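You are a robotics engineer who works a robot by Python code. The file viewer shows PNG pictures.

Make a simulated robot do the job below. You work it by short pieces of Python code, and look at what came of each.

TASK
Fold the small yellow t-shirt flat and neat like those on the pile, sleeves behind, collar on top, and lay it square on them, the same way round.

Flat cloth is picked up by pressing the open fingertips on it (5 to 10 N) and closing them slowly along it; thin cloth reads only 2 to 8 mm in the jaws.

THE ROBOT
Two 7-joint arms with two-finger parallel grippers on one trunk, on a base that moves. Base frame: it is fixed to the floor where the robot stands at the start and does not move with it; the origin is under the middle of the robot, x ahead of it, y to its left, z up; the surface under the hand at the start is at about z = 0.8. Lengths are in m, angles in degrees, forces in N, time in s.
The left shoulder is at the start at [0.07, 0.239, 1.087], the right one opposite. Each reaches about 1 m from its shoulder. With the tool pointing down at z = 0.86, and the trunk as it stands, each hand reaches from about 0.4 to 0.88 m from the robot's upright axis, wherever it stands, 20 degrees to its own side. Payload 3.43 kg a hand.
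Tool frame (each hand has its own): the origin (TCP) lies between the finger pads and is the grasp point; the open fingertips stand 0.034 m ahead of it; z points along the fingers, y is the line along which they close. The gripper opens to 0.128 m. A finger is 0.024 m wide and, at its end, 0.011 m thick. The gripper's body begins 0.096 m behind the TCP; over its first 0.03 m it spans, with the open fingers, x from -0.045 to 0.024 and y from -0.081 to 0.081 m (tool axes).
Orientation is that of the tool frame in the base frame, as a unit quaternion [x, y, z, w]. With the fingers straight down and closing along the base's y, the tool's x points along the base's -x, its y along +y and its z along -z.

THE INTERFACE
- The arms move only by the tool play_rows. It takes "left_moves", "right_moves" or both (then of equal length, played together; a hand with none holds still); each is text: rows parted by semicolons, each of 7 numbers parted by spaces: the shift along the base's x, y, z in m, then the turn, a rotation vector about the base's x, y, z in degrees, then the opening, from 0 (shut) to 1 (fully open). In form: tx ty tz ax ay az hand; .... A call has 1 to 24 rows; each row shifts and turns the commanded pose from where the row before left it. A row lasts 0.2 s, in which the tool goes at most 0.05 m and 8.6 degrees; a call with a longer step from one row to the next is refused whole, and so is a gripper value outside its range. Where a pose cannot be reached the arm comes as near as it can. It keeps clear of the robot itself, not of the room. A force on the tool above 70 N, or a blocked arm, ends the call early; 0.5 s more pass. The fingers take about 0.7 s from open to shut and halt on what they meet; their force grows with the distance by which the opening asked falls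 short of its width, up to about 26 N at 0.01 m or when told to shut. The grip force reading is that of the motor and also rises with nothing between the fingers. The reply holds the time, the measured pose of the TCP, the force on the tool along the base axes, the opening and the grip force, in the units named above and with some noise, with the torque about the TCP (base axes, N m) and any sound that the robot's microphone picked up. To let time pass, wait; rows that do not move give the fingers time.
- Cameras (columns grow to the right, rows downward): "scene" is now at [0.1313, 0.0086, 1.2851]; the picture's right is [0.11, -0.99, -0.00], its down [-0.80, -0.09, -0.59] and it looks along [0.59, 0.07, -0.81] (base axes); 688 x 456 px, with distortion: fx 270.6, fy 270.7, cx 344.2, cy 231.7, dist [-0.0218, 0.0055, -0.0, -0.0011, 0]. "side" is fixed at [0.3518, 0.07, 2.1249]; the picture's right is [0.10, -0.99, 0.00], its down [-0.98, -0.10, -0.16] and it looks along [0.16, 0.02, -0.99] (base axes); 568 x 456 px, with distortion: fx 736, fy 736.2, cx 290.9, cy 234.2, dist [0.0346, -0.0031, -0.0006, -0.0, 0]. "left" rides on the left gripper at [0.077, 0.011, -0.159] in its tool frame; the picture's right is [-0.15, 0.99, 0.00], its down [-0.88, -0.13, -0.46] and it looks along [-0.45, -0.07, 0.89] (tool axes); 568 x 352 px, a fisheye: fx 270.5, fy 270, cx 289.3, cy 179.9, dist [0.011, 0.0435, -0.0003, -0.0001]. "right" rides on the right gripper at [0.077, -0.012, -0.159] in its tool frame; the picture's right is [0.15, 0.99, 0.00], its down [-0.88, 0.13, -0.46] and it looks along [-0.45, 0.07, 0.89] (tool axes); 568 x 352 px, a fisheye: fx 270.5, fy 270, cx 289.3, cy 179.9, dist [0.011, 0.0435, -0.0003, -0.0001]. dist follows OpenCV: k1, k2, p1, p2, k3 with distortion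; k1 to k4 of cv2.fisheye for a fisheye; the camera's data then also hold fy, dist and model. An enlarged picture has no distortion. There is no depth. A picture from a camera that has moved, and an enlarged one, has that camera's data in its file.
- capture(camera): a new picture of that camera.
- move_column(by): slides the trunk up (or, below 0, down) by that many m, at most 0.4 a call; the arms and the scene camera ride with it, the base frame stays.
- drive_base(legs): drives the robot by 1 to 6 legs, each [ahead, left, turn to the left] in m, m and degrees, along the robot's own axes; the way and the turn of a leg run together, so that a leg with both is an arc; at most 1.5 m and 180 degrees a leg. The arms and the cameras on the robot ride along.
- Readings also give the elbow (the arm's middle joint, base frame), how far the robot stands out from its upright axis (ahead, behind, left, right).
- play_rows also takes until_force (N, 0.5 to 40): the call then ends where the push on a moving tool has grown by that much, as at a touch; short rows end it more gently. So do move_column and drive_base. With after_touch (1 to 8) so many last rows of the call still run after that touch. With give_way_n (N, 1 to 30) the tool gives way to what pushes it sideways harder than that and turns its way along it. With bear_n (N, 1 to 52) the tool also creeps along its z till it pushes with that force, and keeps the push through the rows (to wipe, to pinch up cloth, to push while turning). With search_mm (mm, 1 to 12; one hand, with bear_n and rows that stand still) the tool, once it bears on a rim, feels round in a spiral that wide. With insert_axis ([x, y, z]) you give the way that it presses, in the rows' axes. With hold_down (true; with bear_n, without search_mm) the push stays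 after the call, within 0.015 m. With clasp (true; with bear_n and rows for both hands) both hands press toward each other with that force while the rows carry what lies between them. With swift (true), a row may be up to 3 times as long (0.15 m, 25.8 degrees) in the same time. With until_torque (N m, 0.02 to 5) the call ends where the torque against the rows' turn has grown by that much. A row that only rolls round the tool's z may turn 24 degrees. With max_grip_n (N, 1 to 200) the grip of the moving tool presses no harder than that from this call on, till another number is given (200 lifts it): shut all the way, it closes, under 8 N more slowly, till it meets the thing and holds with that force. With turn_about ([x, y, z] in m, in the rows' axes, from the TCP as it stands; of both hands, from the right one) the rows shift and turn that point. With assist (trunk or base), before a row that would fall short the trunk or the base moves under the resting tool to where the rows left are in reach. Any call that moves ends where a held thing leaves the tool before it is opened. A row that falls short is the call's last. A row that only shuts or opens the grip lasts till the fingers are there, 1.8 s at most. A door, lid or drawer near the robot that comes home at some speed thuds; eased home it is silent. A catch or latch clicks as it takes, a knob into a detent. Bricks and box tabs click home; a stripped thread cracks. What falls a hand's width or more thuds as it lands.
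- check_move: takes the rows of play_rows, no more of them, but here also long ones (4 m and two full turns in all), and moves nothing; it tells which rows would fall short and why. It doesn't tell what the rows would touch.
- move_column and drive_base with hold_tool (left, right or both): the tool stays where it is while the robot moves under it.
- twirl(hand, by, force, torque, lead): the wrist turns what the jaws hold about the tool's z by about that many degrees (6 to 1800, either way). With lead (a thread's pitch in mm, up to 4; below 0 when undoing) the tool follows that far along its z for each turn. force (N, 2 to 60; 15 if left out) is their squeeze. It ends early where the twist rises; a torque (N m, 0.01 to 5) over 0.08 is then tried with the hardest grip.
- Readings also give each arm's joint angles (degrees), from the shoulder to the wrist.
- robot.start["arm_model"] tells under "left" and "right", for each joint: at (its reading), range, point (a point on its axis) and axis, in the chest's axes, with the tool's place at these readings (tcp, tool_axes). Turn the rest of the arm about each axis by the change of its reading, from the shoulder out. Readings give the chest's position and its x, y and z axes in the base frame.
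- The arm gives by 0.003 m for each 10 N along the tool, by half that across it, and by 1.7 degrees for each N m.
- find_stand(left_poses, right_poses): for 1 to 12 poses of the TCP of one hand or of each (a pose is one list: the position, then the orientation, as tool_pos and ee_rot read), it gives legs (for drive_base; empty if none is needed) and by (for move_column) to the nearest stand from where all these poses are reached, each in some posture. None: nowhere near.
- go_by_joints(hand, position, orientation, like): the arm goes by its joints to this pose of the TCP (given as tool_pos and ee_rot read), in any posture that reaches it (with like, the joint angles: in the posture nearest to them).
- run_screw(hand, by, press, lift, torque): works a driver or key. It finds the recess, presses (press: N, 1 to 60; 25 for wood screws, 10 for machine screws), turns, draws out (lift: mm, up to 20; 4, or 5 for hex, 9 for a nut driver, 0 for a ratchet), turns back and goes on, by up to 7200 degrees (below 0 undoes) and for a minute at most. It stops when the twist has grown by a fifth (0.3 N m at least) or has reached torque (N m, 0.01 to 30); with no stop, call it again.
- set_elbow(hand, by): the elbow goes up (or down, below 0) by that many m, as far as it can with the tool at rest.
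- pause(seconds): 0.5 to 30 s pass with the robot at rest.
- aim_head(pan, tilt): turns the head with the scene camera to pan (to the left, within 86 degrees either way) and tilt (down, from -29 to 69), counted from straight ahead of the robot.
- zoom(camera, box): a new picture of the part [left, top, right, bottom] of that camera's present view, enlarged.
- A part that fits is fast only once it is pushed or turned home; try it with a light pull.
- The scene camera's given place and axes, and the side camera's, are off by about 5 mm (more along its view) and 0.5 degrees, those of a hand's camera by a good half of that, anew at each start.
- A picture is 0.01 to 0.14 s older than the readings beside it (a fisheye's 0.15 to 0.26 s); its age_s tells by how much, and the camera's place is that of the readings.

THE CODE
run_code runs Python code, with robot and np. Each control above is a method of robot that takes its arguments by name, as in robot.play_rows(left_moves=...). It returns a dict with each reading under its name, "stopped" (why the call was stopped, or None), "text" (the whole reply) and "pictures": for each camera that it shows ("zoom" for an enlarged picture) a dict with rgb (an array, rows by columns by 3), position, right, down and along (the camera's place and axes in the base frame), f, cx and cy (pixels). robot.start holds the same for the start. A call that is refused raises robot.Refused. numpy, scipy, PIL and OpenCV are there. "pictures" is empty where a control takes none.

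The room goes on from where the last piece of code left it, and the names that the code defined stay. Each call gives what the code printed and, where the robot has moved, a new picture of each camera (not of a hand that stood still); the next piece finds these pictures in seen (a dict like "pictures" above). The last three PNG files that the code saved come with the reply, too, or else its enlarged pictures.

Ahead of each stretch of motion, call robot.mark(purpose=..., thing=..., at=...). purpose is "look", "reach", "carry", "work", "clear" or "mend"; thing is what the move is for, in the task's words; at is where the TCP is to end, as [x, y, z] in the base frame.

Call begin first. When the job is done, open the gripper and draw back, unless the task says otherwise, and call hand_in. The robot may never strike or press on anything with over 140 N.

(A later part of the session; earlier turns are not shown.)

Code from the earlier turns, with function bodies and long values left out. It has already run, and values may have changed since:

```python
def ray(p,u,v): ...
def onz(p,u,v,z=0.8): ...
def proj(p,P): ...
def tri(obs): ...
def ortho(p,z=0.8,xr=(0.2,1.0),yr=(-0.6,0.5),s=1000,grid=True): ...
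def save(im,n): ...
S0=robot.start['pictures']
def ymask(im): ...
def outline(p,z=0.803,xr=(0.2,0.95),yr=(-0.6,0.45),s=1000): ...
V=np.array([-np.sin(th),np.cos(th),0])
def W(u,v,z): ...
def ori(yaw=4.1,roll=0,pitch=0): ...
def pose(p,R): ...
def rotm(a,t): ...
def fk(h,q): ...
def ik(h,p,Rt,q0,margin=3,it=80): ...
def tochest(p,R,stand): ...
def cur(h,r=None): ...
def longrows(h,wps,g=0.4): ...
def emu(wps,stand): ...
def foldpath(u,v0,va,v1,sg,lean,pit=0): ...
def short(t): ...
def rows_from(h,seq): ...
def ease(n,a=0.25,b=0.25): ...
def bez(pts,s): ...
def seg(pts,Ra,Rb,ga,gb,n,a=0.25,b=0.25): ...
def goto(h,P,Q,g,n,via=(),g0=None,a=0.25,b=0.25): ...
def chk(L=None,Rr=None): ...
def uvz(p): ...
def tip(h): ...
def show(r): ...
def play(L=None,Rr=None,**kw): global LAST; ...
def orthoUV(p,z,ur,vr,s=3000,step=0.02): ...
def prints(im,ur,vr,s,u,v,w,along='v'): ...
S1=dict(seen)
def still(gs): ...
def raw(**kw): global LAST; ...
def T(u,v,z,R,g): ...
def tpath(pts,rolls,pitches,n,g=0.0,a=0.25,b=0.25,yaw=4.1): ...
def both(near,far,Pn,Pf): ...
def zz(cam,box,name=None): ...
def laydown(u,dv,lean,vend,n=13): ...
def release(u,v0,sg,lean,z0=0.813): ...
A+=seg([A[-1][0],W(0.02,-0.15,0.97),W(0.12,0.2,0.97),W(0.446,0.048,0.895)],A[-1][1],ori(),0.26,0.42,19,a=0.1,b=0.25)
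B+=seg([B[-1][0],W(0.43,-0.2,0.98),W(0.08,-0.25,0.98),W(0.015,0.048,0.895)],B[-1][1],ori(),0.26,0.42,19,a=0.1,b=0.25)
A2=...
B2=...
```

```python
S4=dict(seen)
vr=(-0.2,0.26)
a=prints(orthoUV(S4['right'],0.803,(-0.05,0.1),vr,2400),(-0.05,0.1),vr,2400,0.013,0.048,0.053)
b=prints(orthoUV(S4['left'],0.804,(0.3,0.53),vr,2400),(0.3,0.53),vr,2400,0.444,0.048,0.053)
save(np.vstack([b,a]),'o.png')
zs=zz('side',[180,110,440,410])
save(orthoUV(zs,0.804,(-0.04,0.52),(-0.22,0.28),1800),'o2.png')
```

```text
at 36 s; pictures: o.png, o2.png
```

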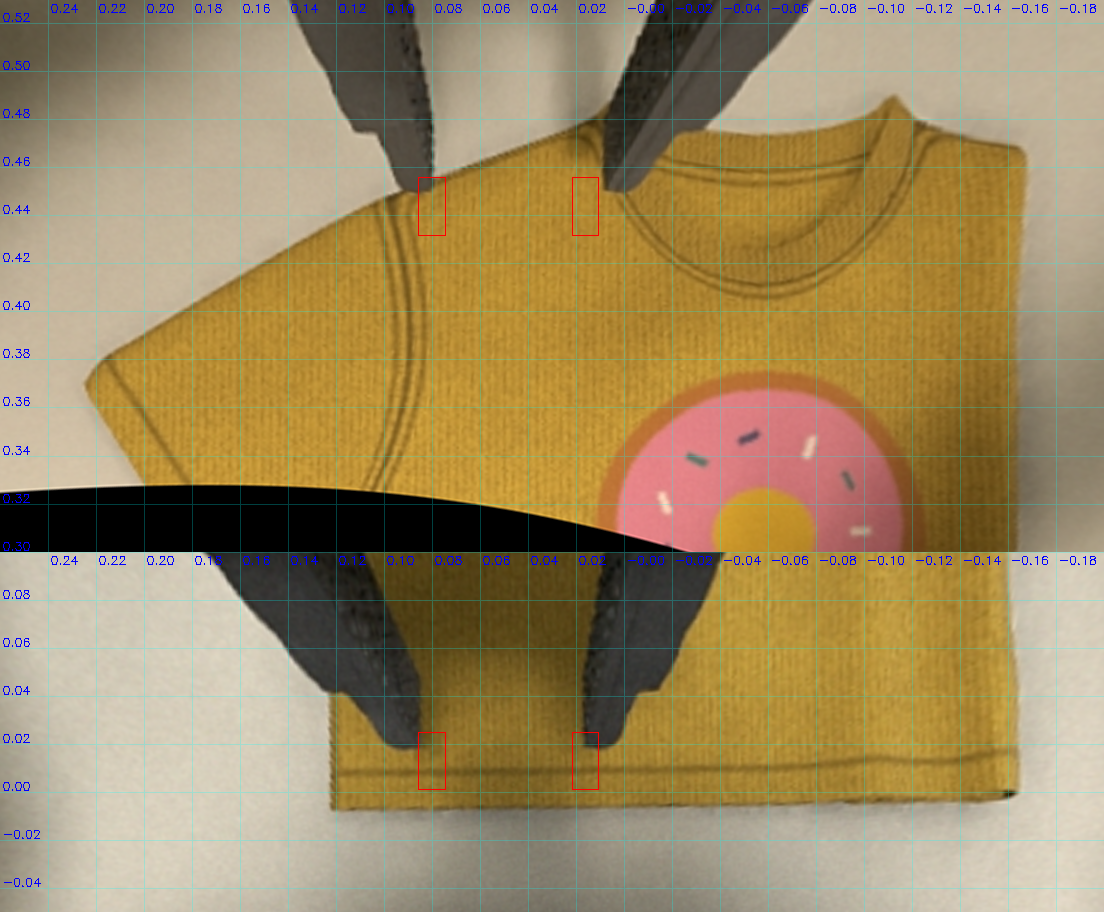

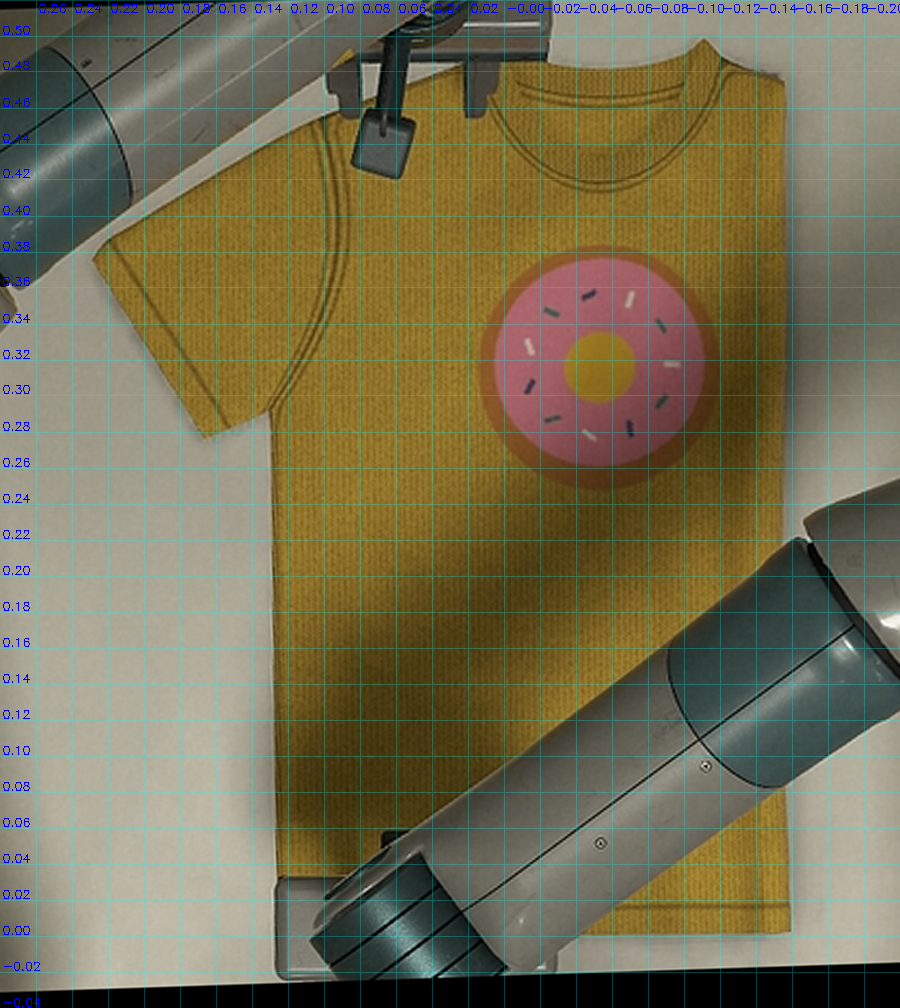

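```python
uH,uS=0.012,0.443; vH,vS=0.042,0.043
def f2(u,v,pit):
    up=tpath([[u,v-0.024,0.803],[u,v-0.03,0.835],[u,-0.138,0.98]],[0,0],[0,pit],9)
    dn=tpath([[u,-0.138,0.98],[u,v-0.017,0.814]],[0,-11,-25],[pit,0],10)
    return up+dn
for pn,pf in ((0,0),(5,-6),(8,-10)):
    print(pn,pf)
    if chk([T(uS,vS,0.85,ori(),0.4),T(uS,vS,0.803,ori(),0.4)]+f2(uS,vS,pf),[T(uH,vH,0.85,ori(),0.4),T(uH,vH,0.803,ori(),0.4)]+f2(uH,vH,pn)): break
r=play(goto('left',W(uS,vS,0.843),ori(),0.41,4,g0=0.41),goto('right',W(uH,vH,0.843),ori(),0.41,4,g0=0.41))
r=raw(left_moves=still([0.41]*6),right_moves=still([0.41]*6),bear_n=7.5)
```

```text
0 0
check: right hand would fall short: row 8, 9 (row 8: joint 4 at its end (1 is at the shoulder); short by 0.033 m and 0.0 degrees; another posture of the arm reaches the last pose; with assist the robot looks for a place from which the rows are in reach)
5 -6
check: every row is in reach
stopped: None t 37.3
left tcp [0.72, 0.0894, 0.8427] tip uvz [0.4428 0.0426 0.8087] F [-1.0, 1.4, 0.6] w 0.0536 gf 0.0 q [90.3, 18.0, -91.2, 71.4, -89.6, 88.6, -122.6]
right tcp [0.2905, 0.0574, 0.8426] tip uvz [0.0119 0.0417 0.8086] F [0.3, -0.2, 0.0] w 0.0521 gf 0.0 q [104.1, -1.6, -101.4, 134.4, -88.1, 71.8, -49.9]
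stopped: None t 39.3
left tcp [0.72, 0.0893, 0.8359] tip uvz [0.4428 0.0427 0.8019] F [1.2, 0.9, 6.7] w 0.0502 gf 0.7 q [89.7, 17.8, -91.4, 71.2, -90.1, 88.1, -122.6]
right tcp [0.2903, 0.0571, 0.8364] tip uvz [0.0117 0.0414 0.8024] F [0.7, -0.7, 8.7] w 0.0521 gf 0.0 q [103.4, -1.7, -102.2, 134.3, -89.1, 71.7, -49.8]
at 39 s; pictures: scene, right, left, side
```

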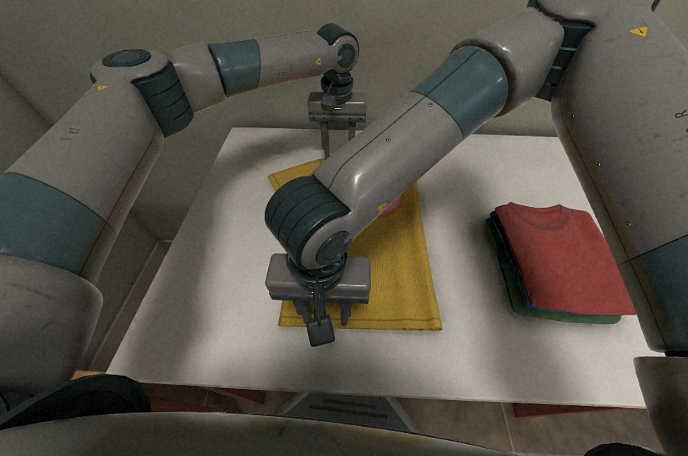

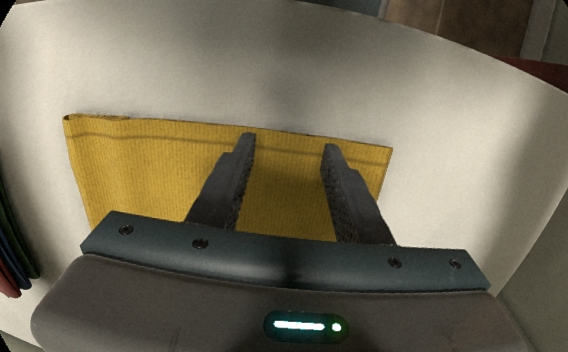

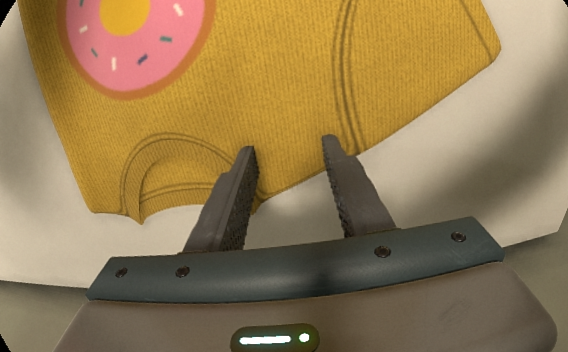

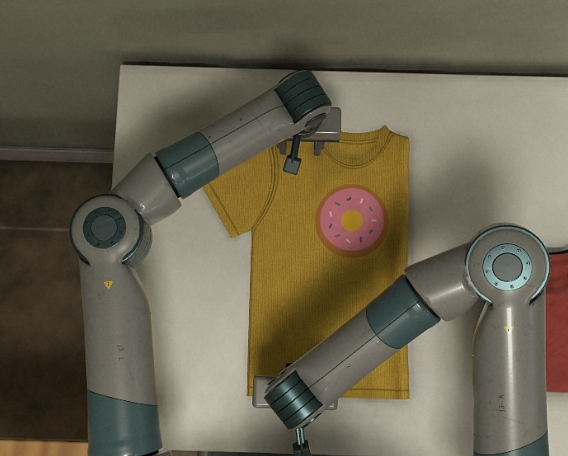

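```python
def closing(w0,dirv,n=11,wend=0.0045):
    out=[]; st=dirv*((w0-wend)/2/n)
    gs=[w0/0.128]+list(np.linspace(w0,wend,n+1)[1:-1]/0.128)+[0,0]
    for i,g in enumerate(gs):
        d=st if i<n else np.zeros(3)
        out.append(f'{d[0]:.5f} {d[1]:.5f} 0 0 0 0 {g:.3f}')
    return '; '.join(out)
r=raw(left_moves=closing(0.0502,-V),right_moves=closing(0.0521,-V),bear_n=7.5)
zl=zz('left',[170,70,400,260],'zl.png'); zr=zz('right',[190,80,390,220],'zr.png')
```

```text
stopped: None t 42.7
left tcp [0.7212, 0.0666, 0.836] tip uvz [0.4423 0.02   0.802 ] F [-1.2, 2.3, 7.0] w 0.0046 gf 26.1 q [89.7, 14.9, -91.3, 68.7, -89.9, 88.4, -121.9]
right tcp [0.2914, 0.034, 0.8366] tip uvz [0.0114 0.0184 0.8026] F [0.2, 2.4, 7.5] w 0.0042 gf 25.8 q [103.5, 1.3, -102.8, 137.6, -90.3, 71.9, -49.5]
at 43 s; pictures: scene, right, left, side, zl.png, zr.png
```

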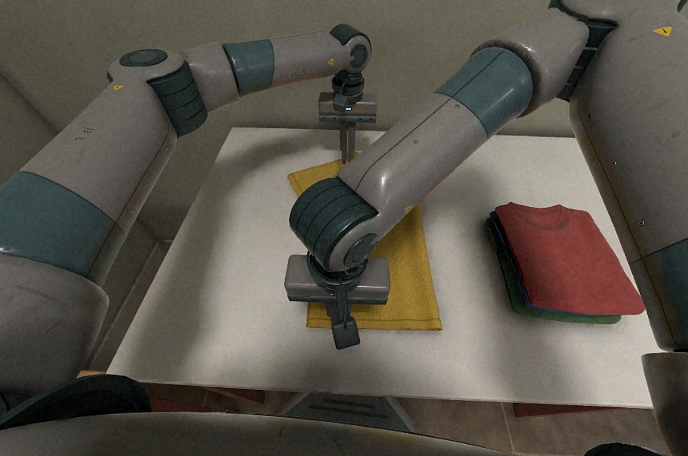

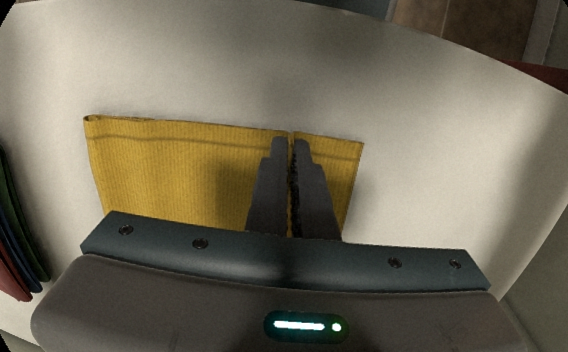

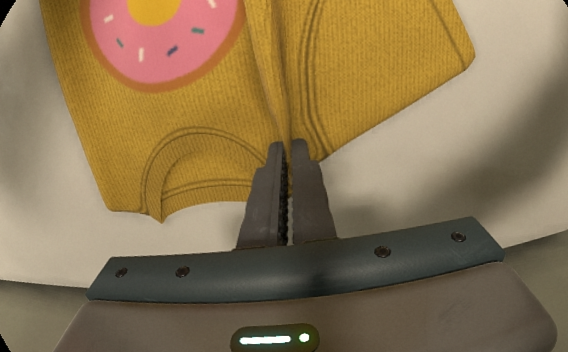

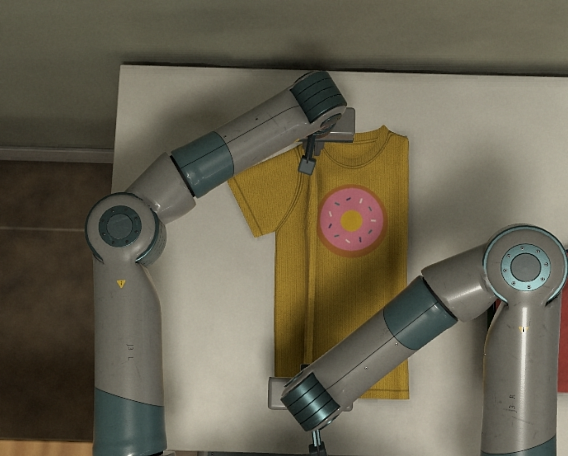

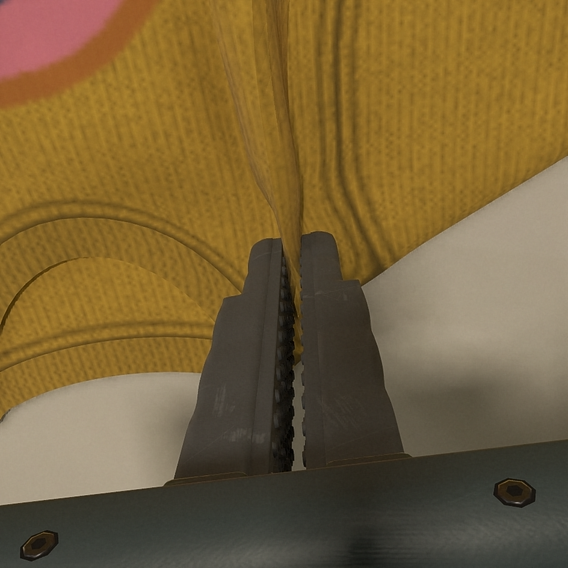

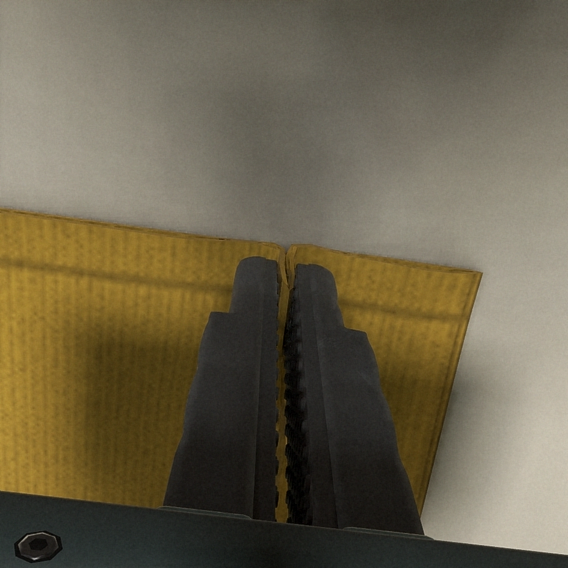

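```python
A=tpath([[0.4423,0.020,0.802],[0.444,0.012,0.835],[0.444,-0.137,0.981]],[0,0],[0,-4,-6],12)
B=tpath([[0.0114,0.0184,0.8026],[0.0105,0.0105,0.835],[0.0105,-0.139,0.981]],[0,0],[0,5,6],12)
A2=tpath([[0.444,-0.137,0.978],[0.444,0.026,0.814]],[0,-11,-25],[-6,-4,0],12)
B2=tpath([[0.0105,-0.139,0.978],[0.0105,0.025,0.814]],[0,-11,-25],[6,5,0],12)
if chk(A+A2,B+B2):
    robot.mark(purpose='work',thing='yellow t-shirt: fold left side and sleeve behind',at=A2[-1][0].tolist())
    r=play(A,B)
    za=zz('scene',[350,200,500,350],'za.png'); zb=zz('left',[190,0,400,160],'zb.png'); zc=zz('right',[230,60,370,180],'zc.png')
```

```text
check: every row is in reach
stopped: None t 46.5
left tcp [0.7301, -0.0903, 1.0112] tip uvz [ 0.4435 -0.1371  0.9774] F [-1.5, 1.3, -0.6] w 0.0046 gf 26.5 q [103.3, -6.5, -86.9, 46.5, -86.8, 96.7, -122.6]
right tcp [0.3055, -0.1234, 1.0121] tip uvz [ 0.0104 -0.1399  0.9783] F [0.2, -0.3, -0.4] w 0.0042 gf 25.9 q [117.9, 33.5, -84.9, 141.5, -53.6, 83.4, -77.0]
at 47 s; pictures: scene, right, left, side, za.png, zb.png, zc.png
```

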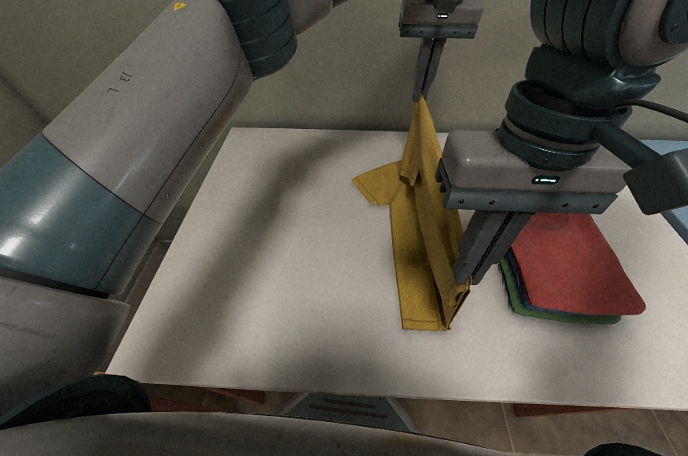

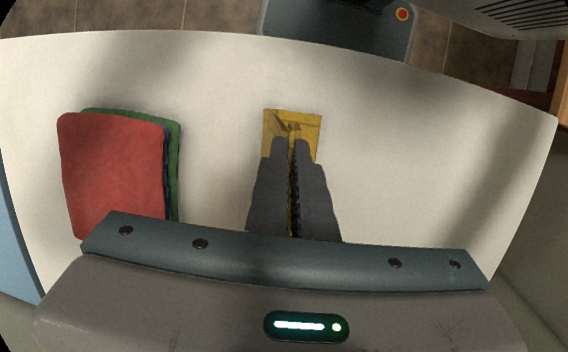

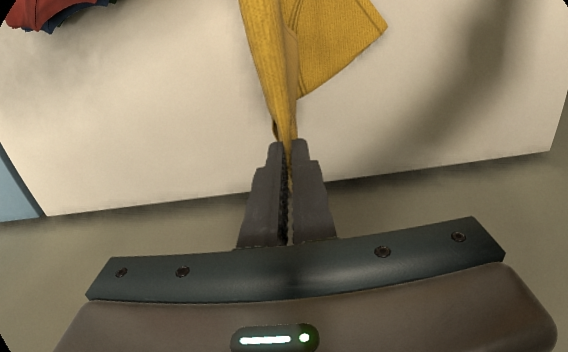

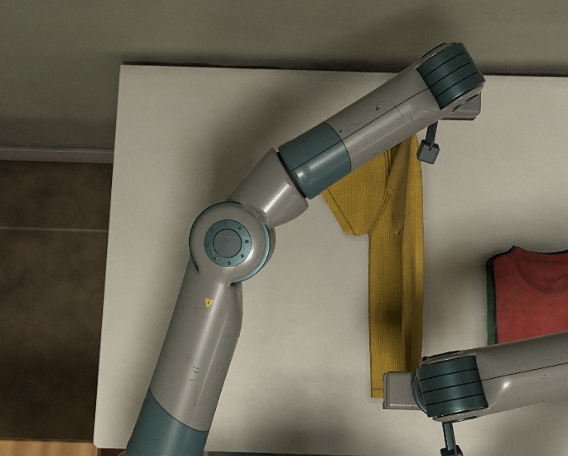

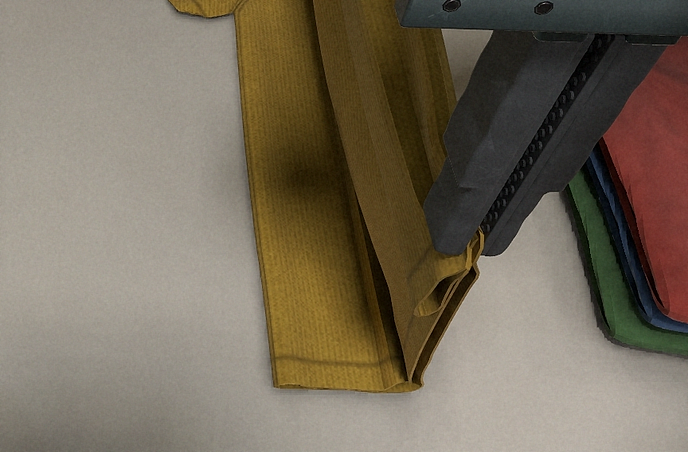

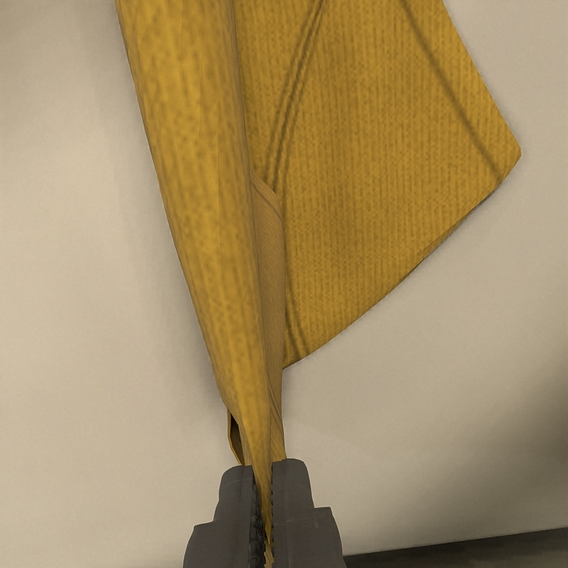

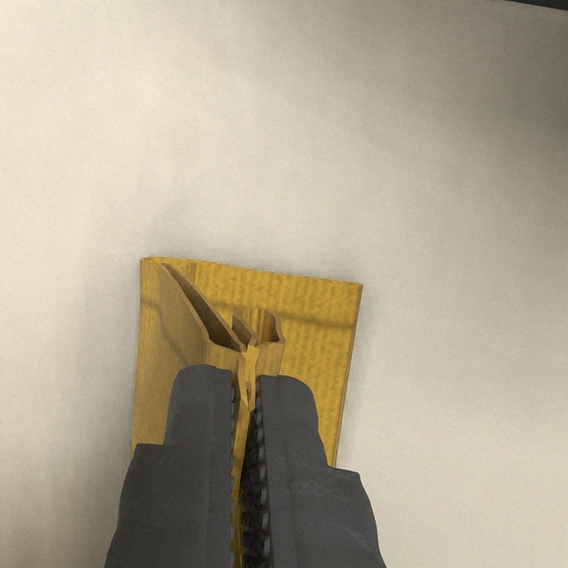

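```python
S5=dict(seen)
zd=zz('scene',[345,95,475,225],'za.png'); ze=zz('side',[320,130,440,270],'zb.png')
save(orthoUV(S5['side'],0.803,(-0.04,0.52),(-0.22,0.1),1500),'o2.png')
```

```text
at 47 s; pictures: za.png, zb.png, o2.png
```

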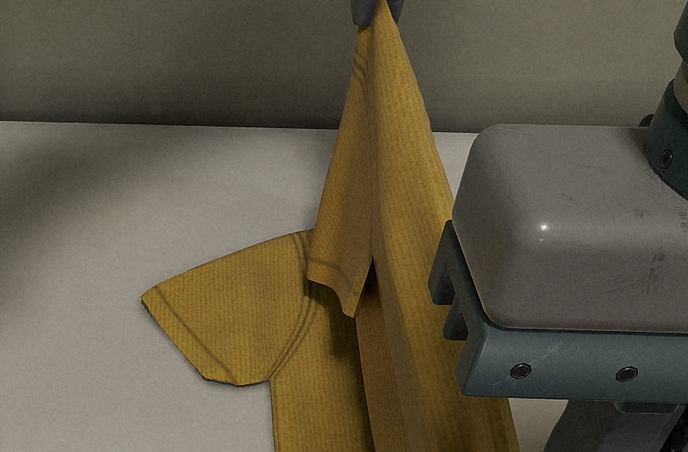

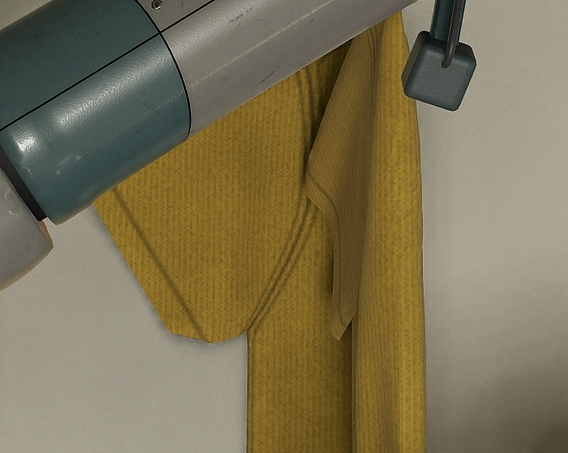

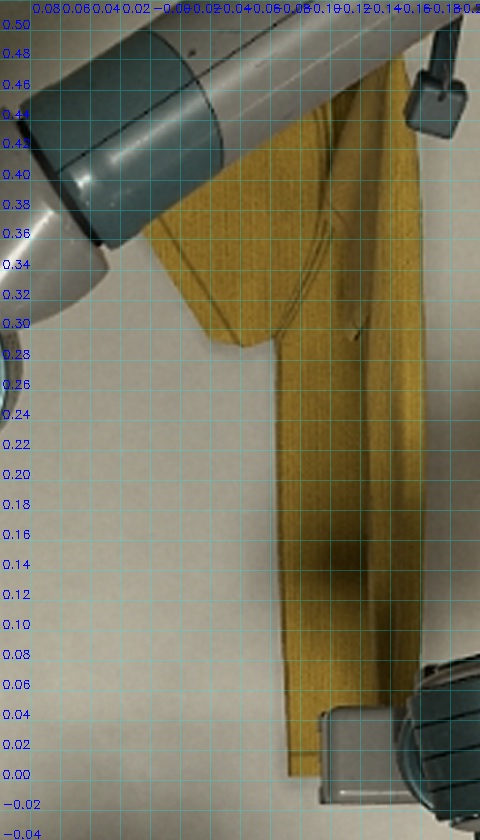

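```python
for nm,ob in (('tip',[(zd,308,277),(ze,307,176)]),('tip3',[(zd,308,277),(ze,307,176),(zb,277,197)]),('low',[(zd,351,317),(ze,338,339)]),('armpit1',[(zd,270,380),(ze,247,332)])):
    X,e=tri(ob); print(nm,uvz(X),e)
zf=zz('scene',[390,145,440,195],'za.png'); zg=zz('left',[270,5,330,110],'zb.png')
```

```text
tip [ 0.3819 -0.1161  0.8169] [0.0011, 0.0011]
tip3 [ 0.3702 -0.1151  0.8293] [0.0018, 0.0089, 0.008]
low [ 0.2802 -0.1257  0.8746] [0.0005, 0.0005]
armpit1 [ 0.2951 -0.0857  0.7982] [0.001, 0.001]
at 47 s; pictures: za.png, zb.png
```

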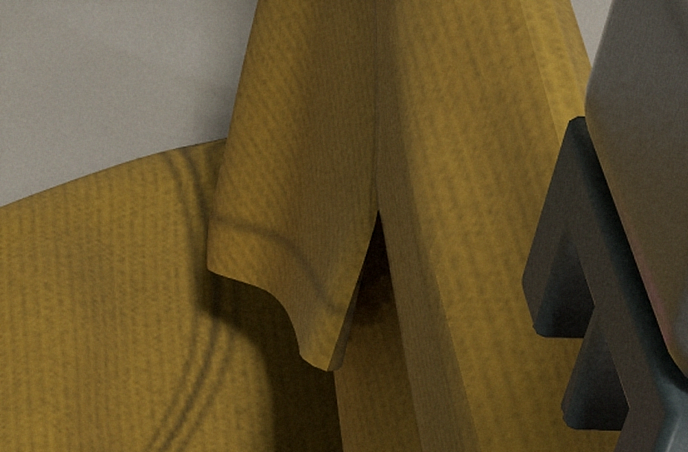

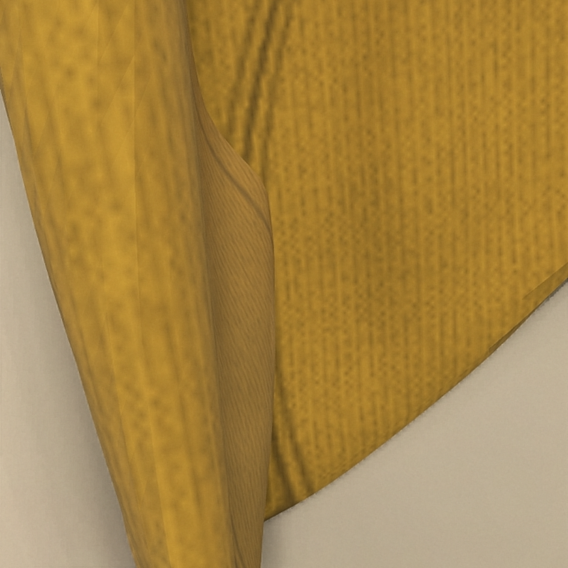

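```python
prof=[(-0.136,0.970),(-0.127,0.962),(-0.110,0.954),(-0.090,0.941),(-0.072,0.922),(-0.056,0.901),(-0.041,0.880),(-0.026,0.860),(-0.011,0.843),(0.003,0.830),(0.014,0.821),(0.021,0.816),(0.024,0.814)]
s=(np.array([p[0] for p in prof])+0.138)/0.162
A=[T(0.444,v+0.0008,z,ori(roll=-25*k,pitch=-6*(1-k**1.5)),0) for (v,z),k in zip(prof,s)]
B=[T(0.0105,v-0.0012,z,ori(roll=-25*k,pitch=6*(1-k**2)),0) for (v,z),k in zip(prof,s)]
if chk(A+release(0.444,0.025,1,25),B+release(0.0105,0.023,1,25)):
    robot.mark(purpose='work',thing='yellow t-shirt: fold left side and sleeve behind',at=A[-1][0].tolist())
    r=play(A,B)
    zb=zz('left',[130,0,400,200],'zb.png'); zc=zz('right',[130,50,370,200],'zc.png')
```

```text
check: every row is in reach
stopped: None t 51.0
left tcp [0.7219, 0.0865, 0.8443] tip uvz [0.4444 0.0255 0.8135] F [-1.1, -0.4, -0.4] w 0.0046 gf 25.6 q [81.9, 27.9, -79.3, 76.8, -83.2, 75.2, -129.4]
right tcp [0.2892, 0.0533, 0.8441] tip uvz [0.0104 0.0234 0.8132] F [-0.5, -1.5, 0.0] w 0.0042 gf 26.2 q [109.1, -15.5, -106.0, 120.6, -68.9, 83.2, -56.5]
at 51 s; pictures: scene, right, left, side, zb.png, zc.png
```

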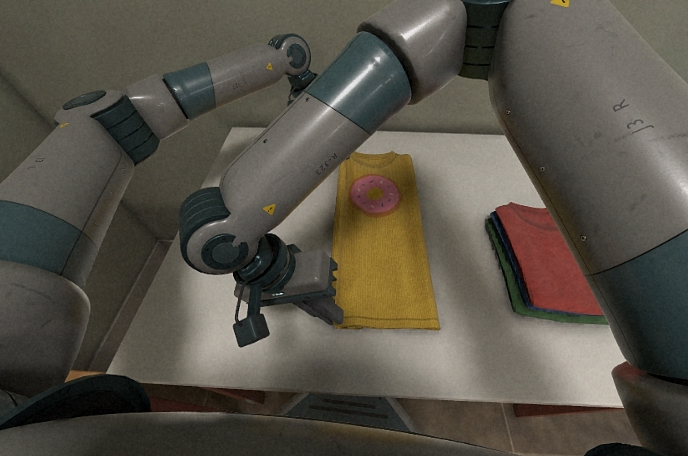

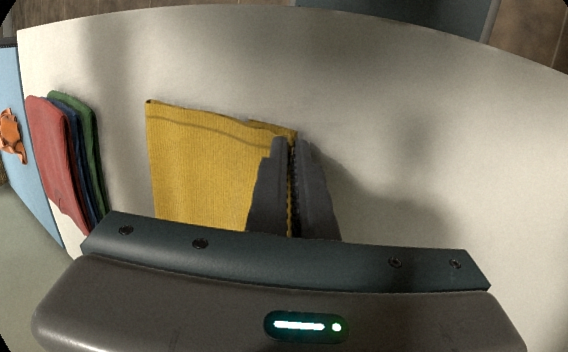

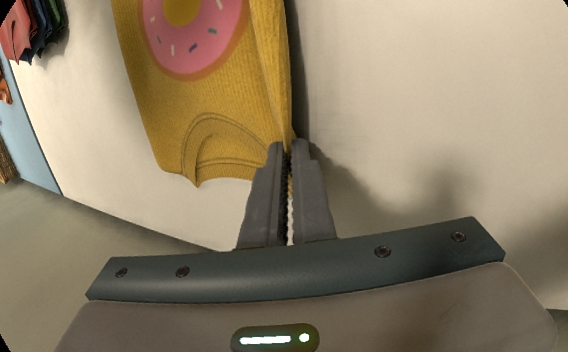

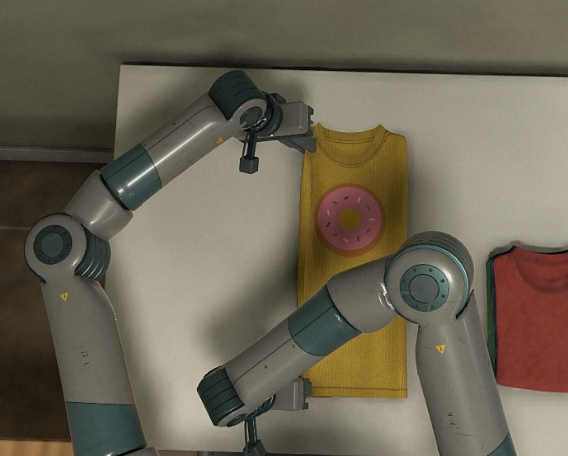

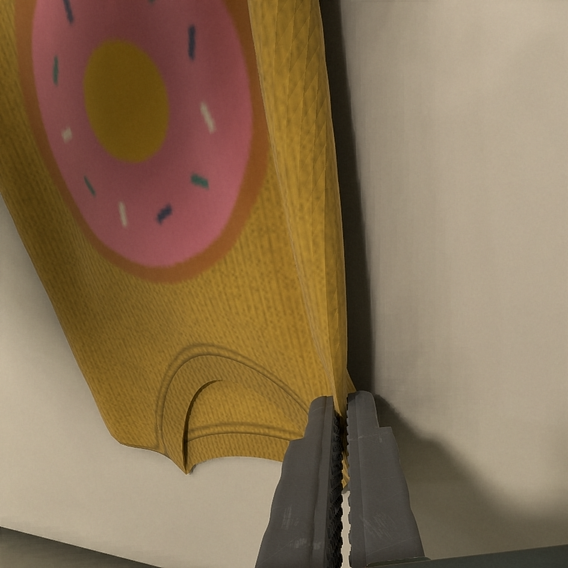

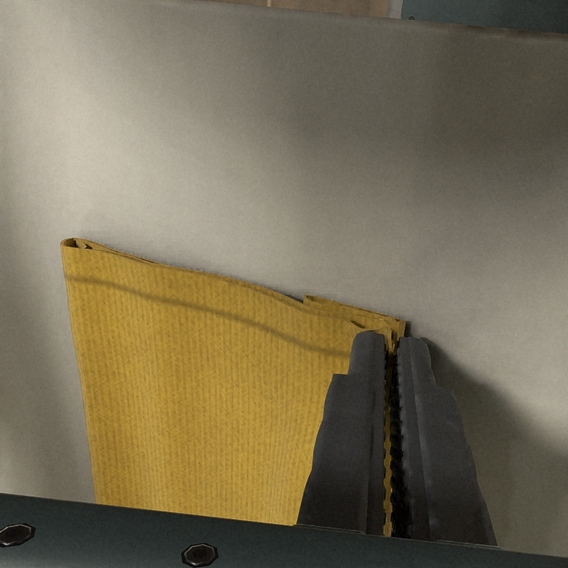

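```python
A=release(0.444,0.0255,1,25,0.8135); B=release(0.0105,0.0234,1,25,0.8135)
robot.mark(purpose='clear',thing='yellow t-shirt, left fold',at=A[-1][0].tolist())
r=play(A,B)
zs=zz('side',[250,110,460,410])
save(orthoUV(zs,0.806,(-0.04,0.52),(-0.22,0.12),1800),'o2.png')
za=zz('scene',[300,135,470,345],'za.png')
```

```text
stopped: None t 53.5
left tcp [0.7198, 0.1065, 0.8847] tip uvz [0.4437 0.0507 0.852 ] F [-0.3, 0.1, -0.2] w 0.0334 gf 0.0 q [88.1, 26.5, -81.9, 76.0, -84.2, 83.9, -126.9]
right tcp [0.2877, 0.0742, 0.8844] tip uvz [0.0103 0.049  0.8518] F [-0.8, -1.3, -0.1] w 0.0334 gf 0.1 q [112.2, -11.7, -99.4, 122.5, -68.7, 80.6, -56.8]
at 54 s; pictures: scene, right, left, side, o2.png, za.png
```

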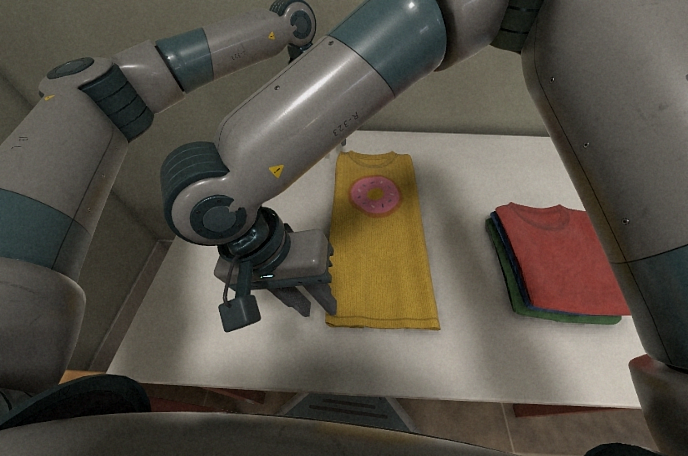

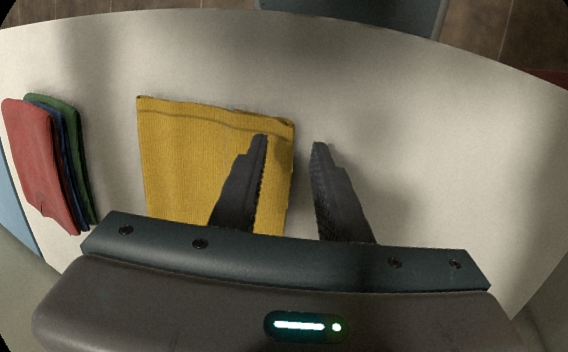

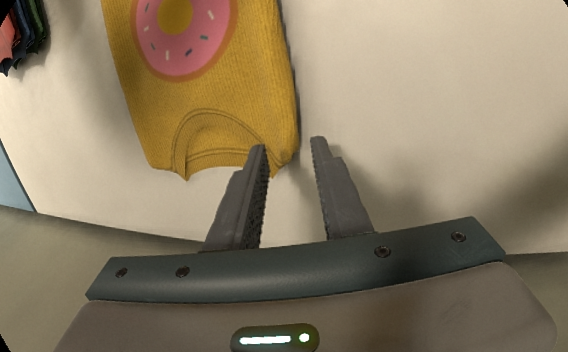

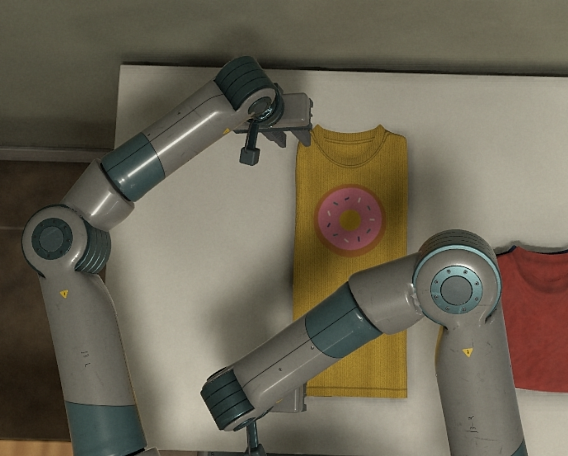

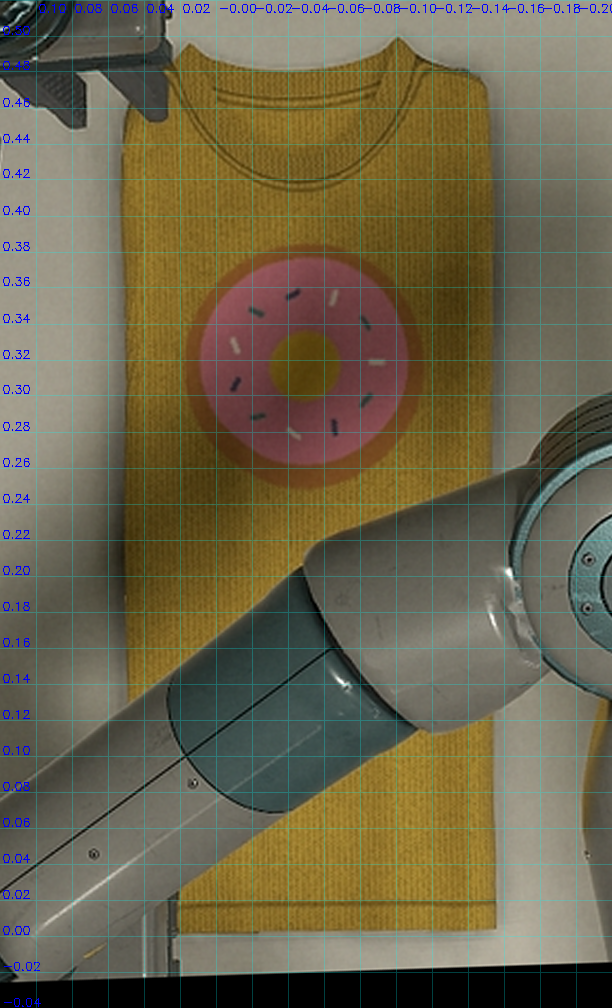

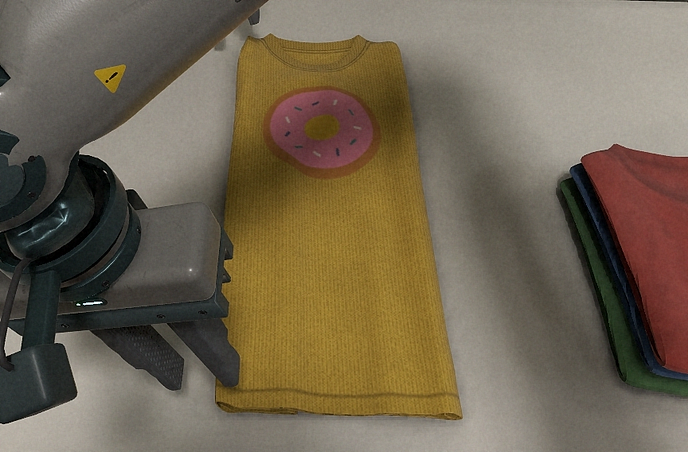

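```python
S6=dict(seen)
save(ortho(S0['scene'],z=0.0,xr=(-0.1,0.7),yr=(-1.2,1.0),s=500),'f1.png')
save(np.vstack([ortho(S5['right'],z=0.0,xr=(-0.7,0.5),yr=(-1.2,1.0),s=400),ortho(S1['left'],z=0.0,xr=(-0.7,0.5),yr=(-1.2,1.0),s=400)]),'f2.png')
ims=[ortho(p,z=0.85,xr=(0.28,0.62),yr=(-0.52,-0.22),s=1500) for p in (S0['scene'],S5['right'],S0['side'])]
save(np.hstack(ims),'f3.png')
```

```text
at 54 s; pictures: f1.png, f2.png, f3.png
```

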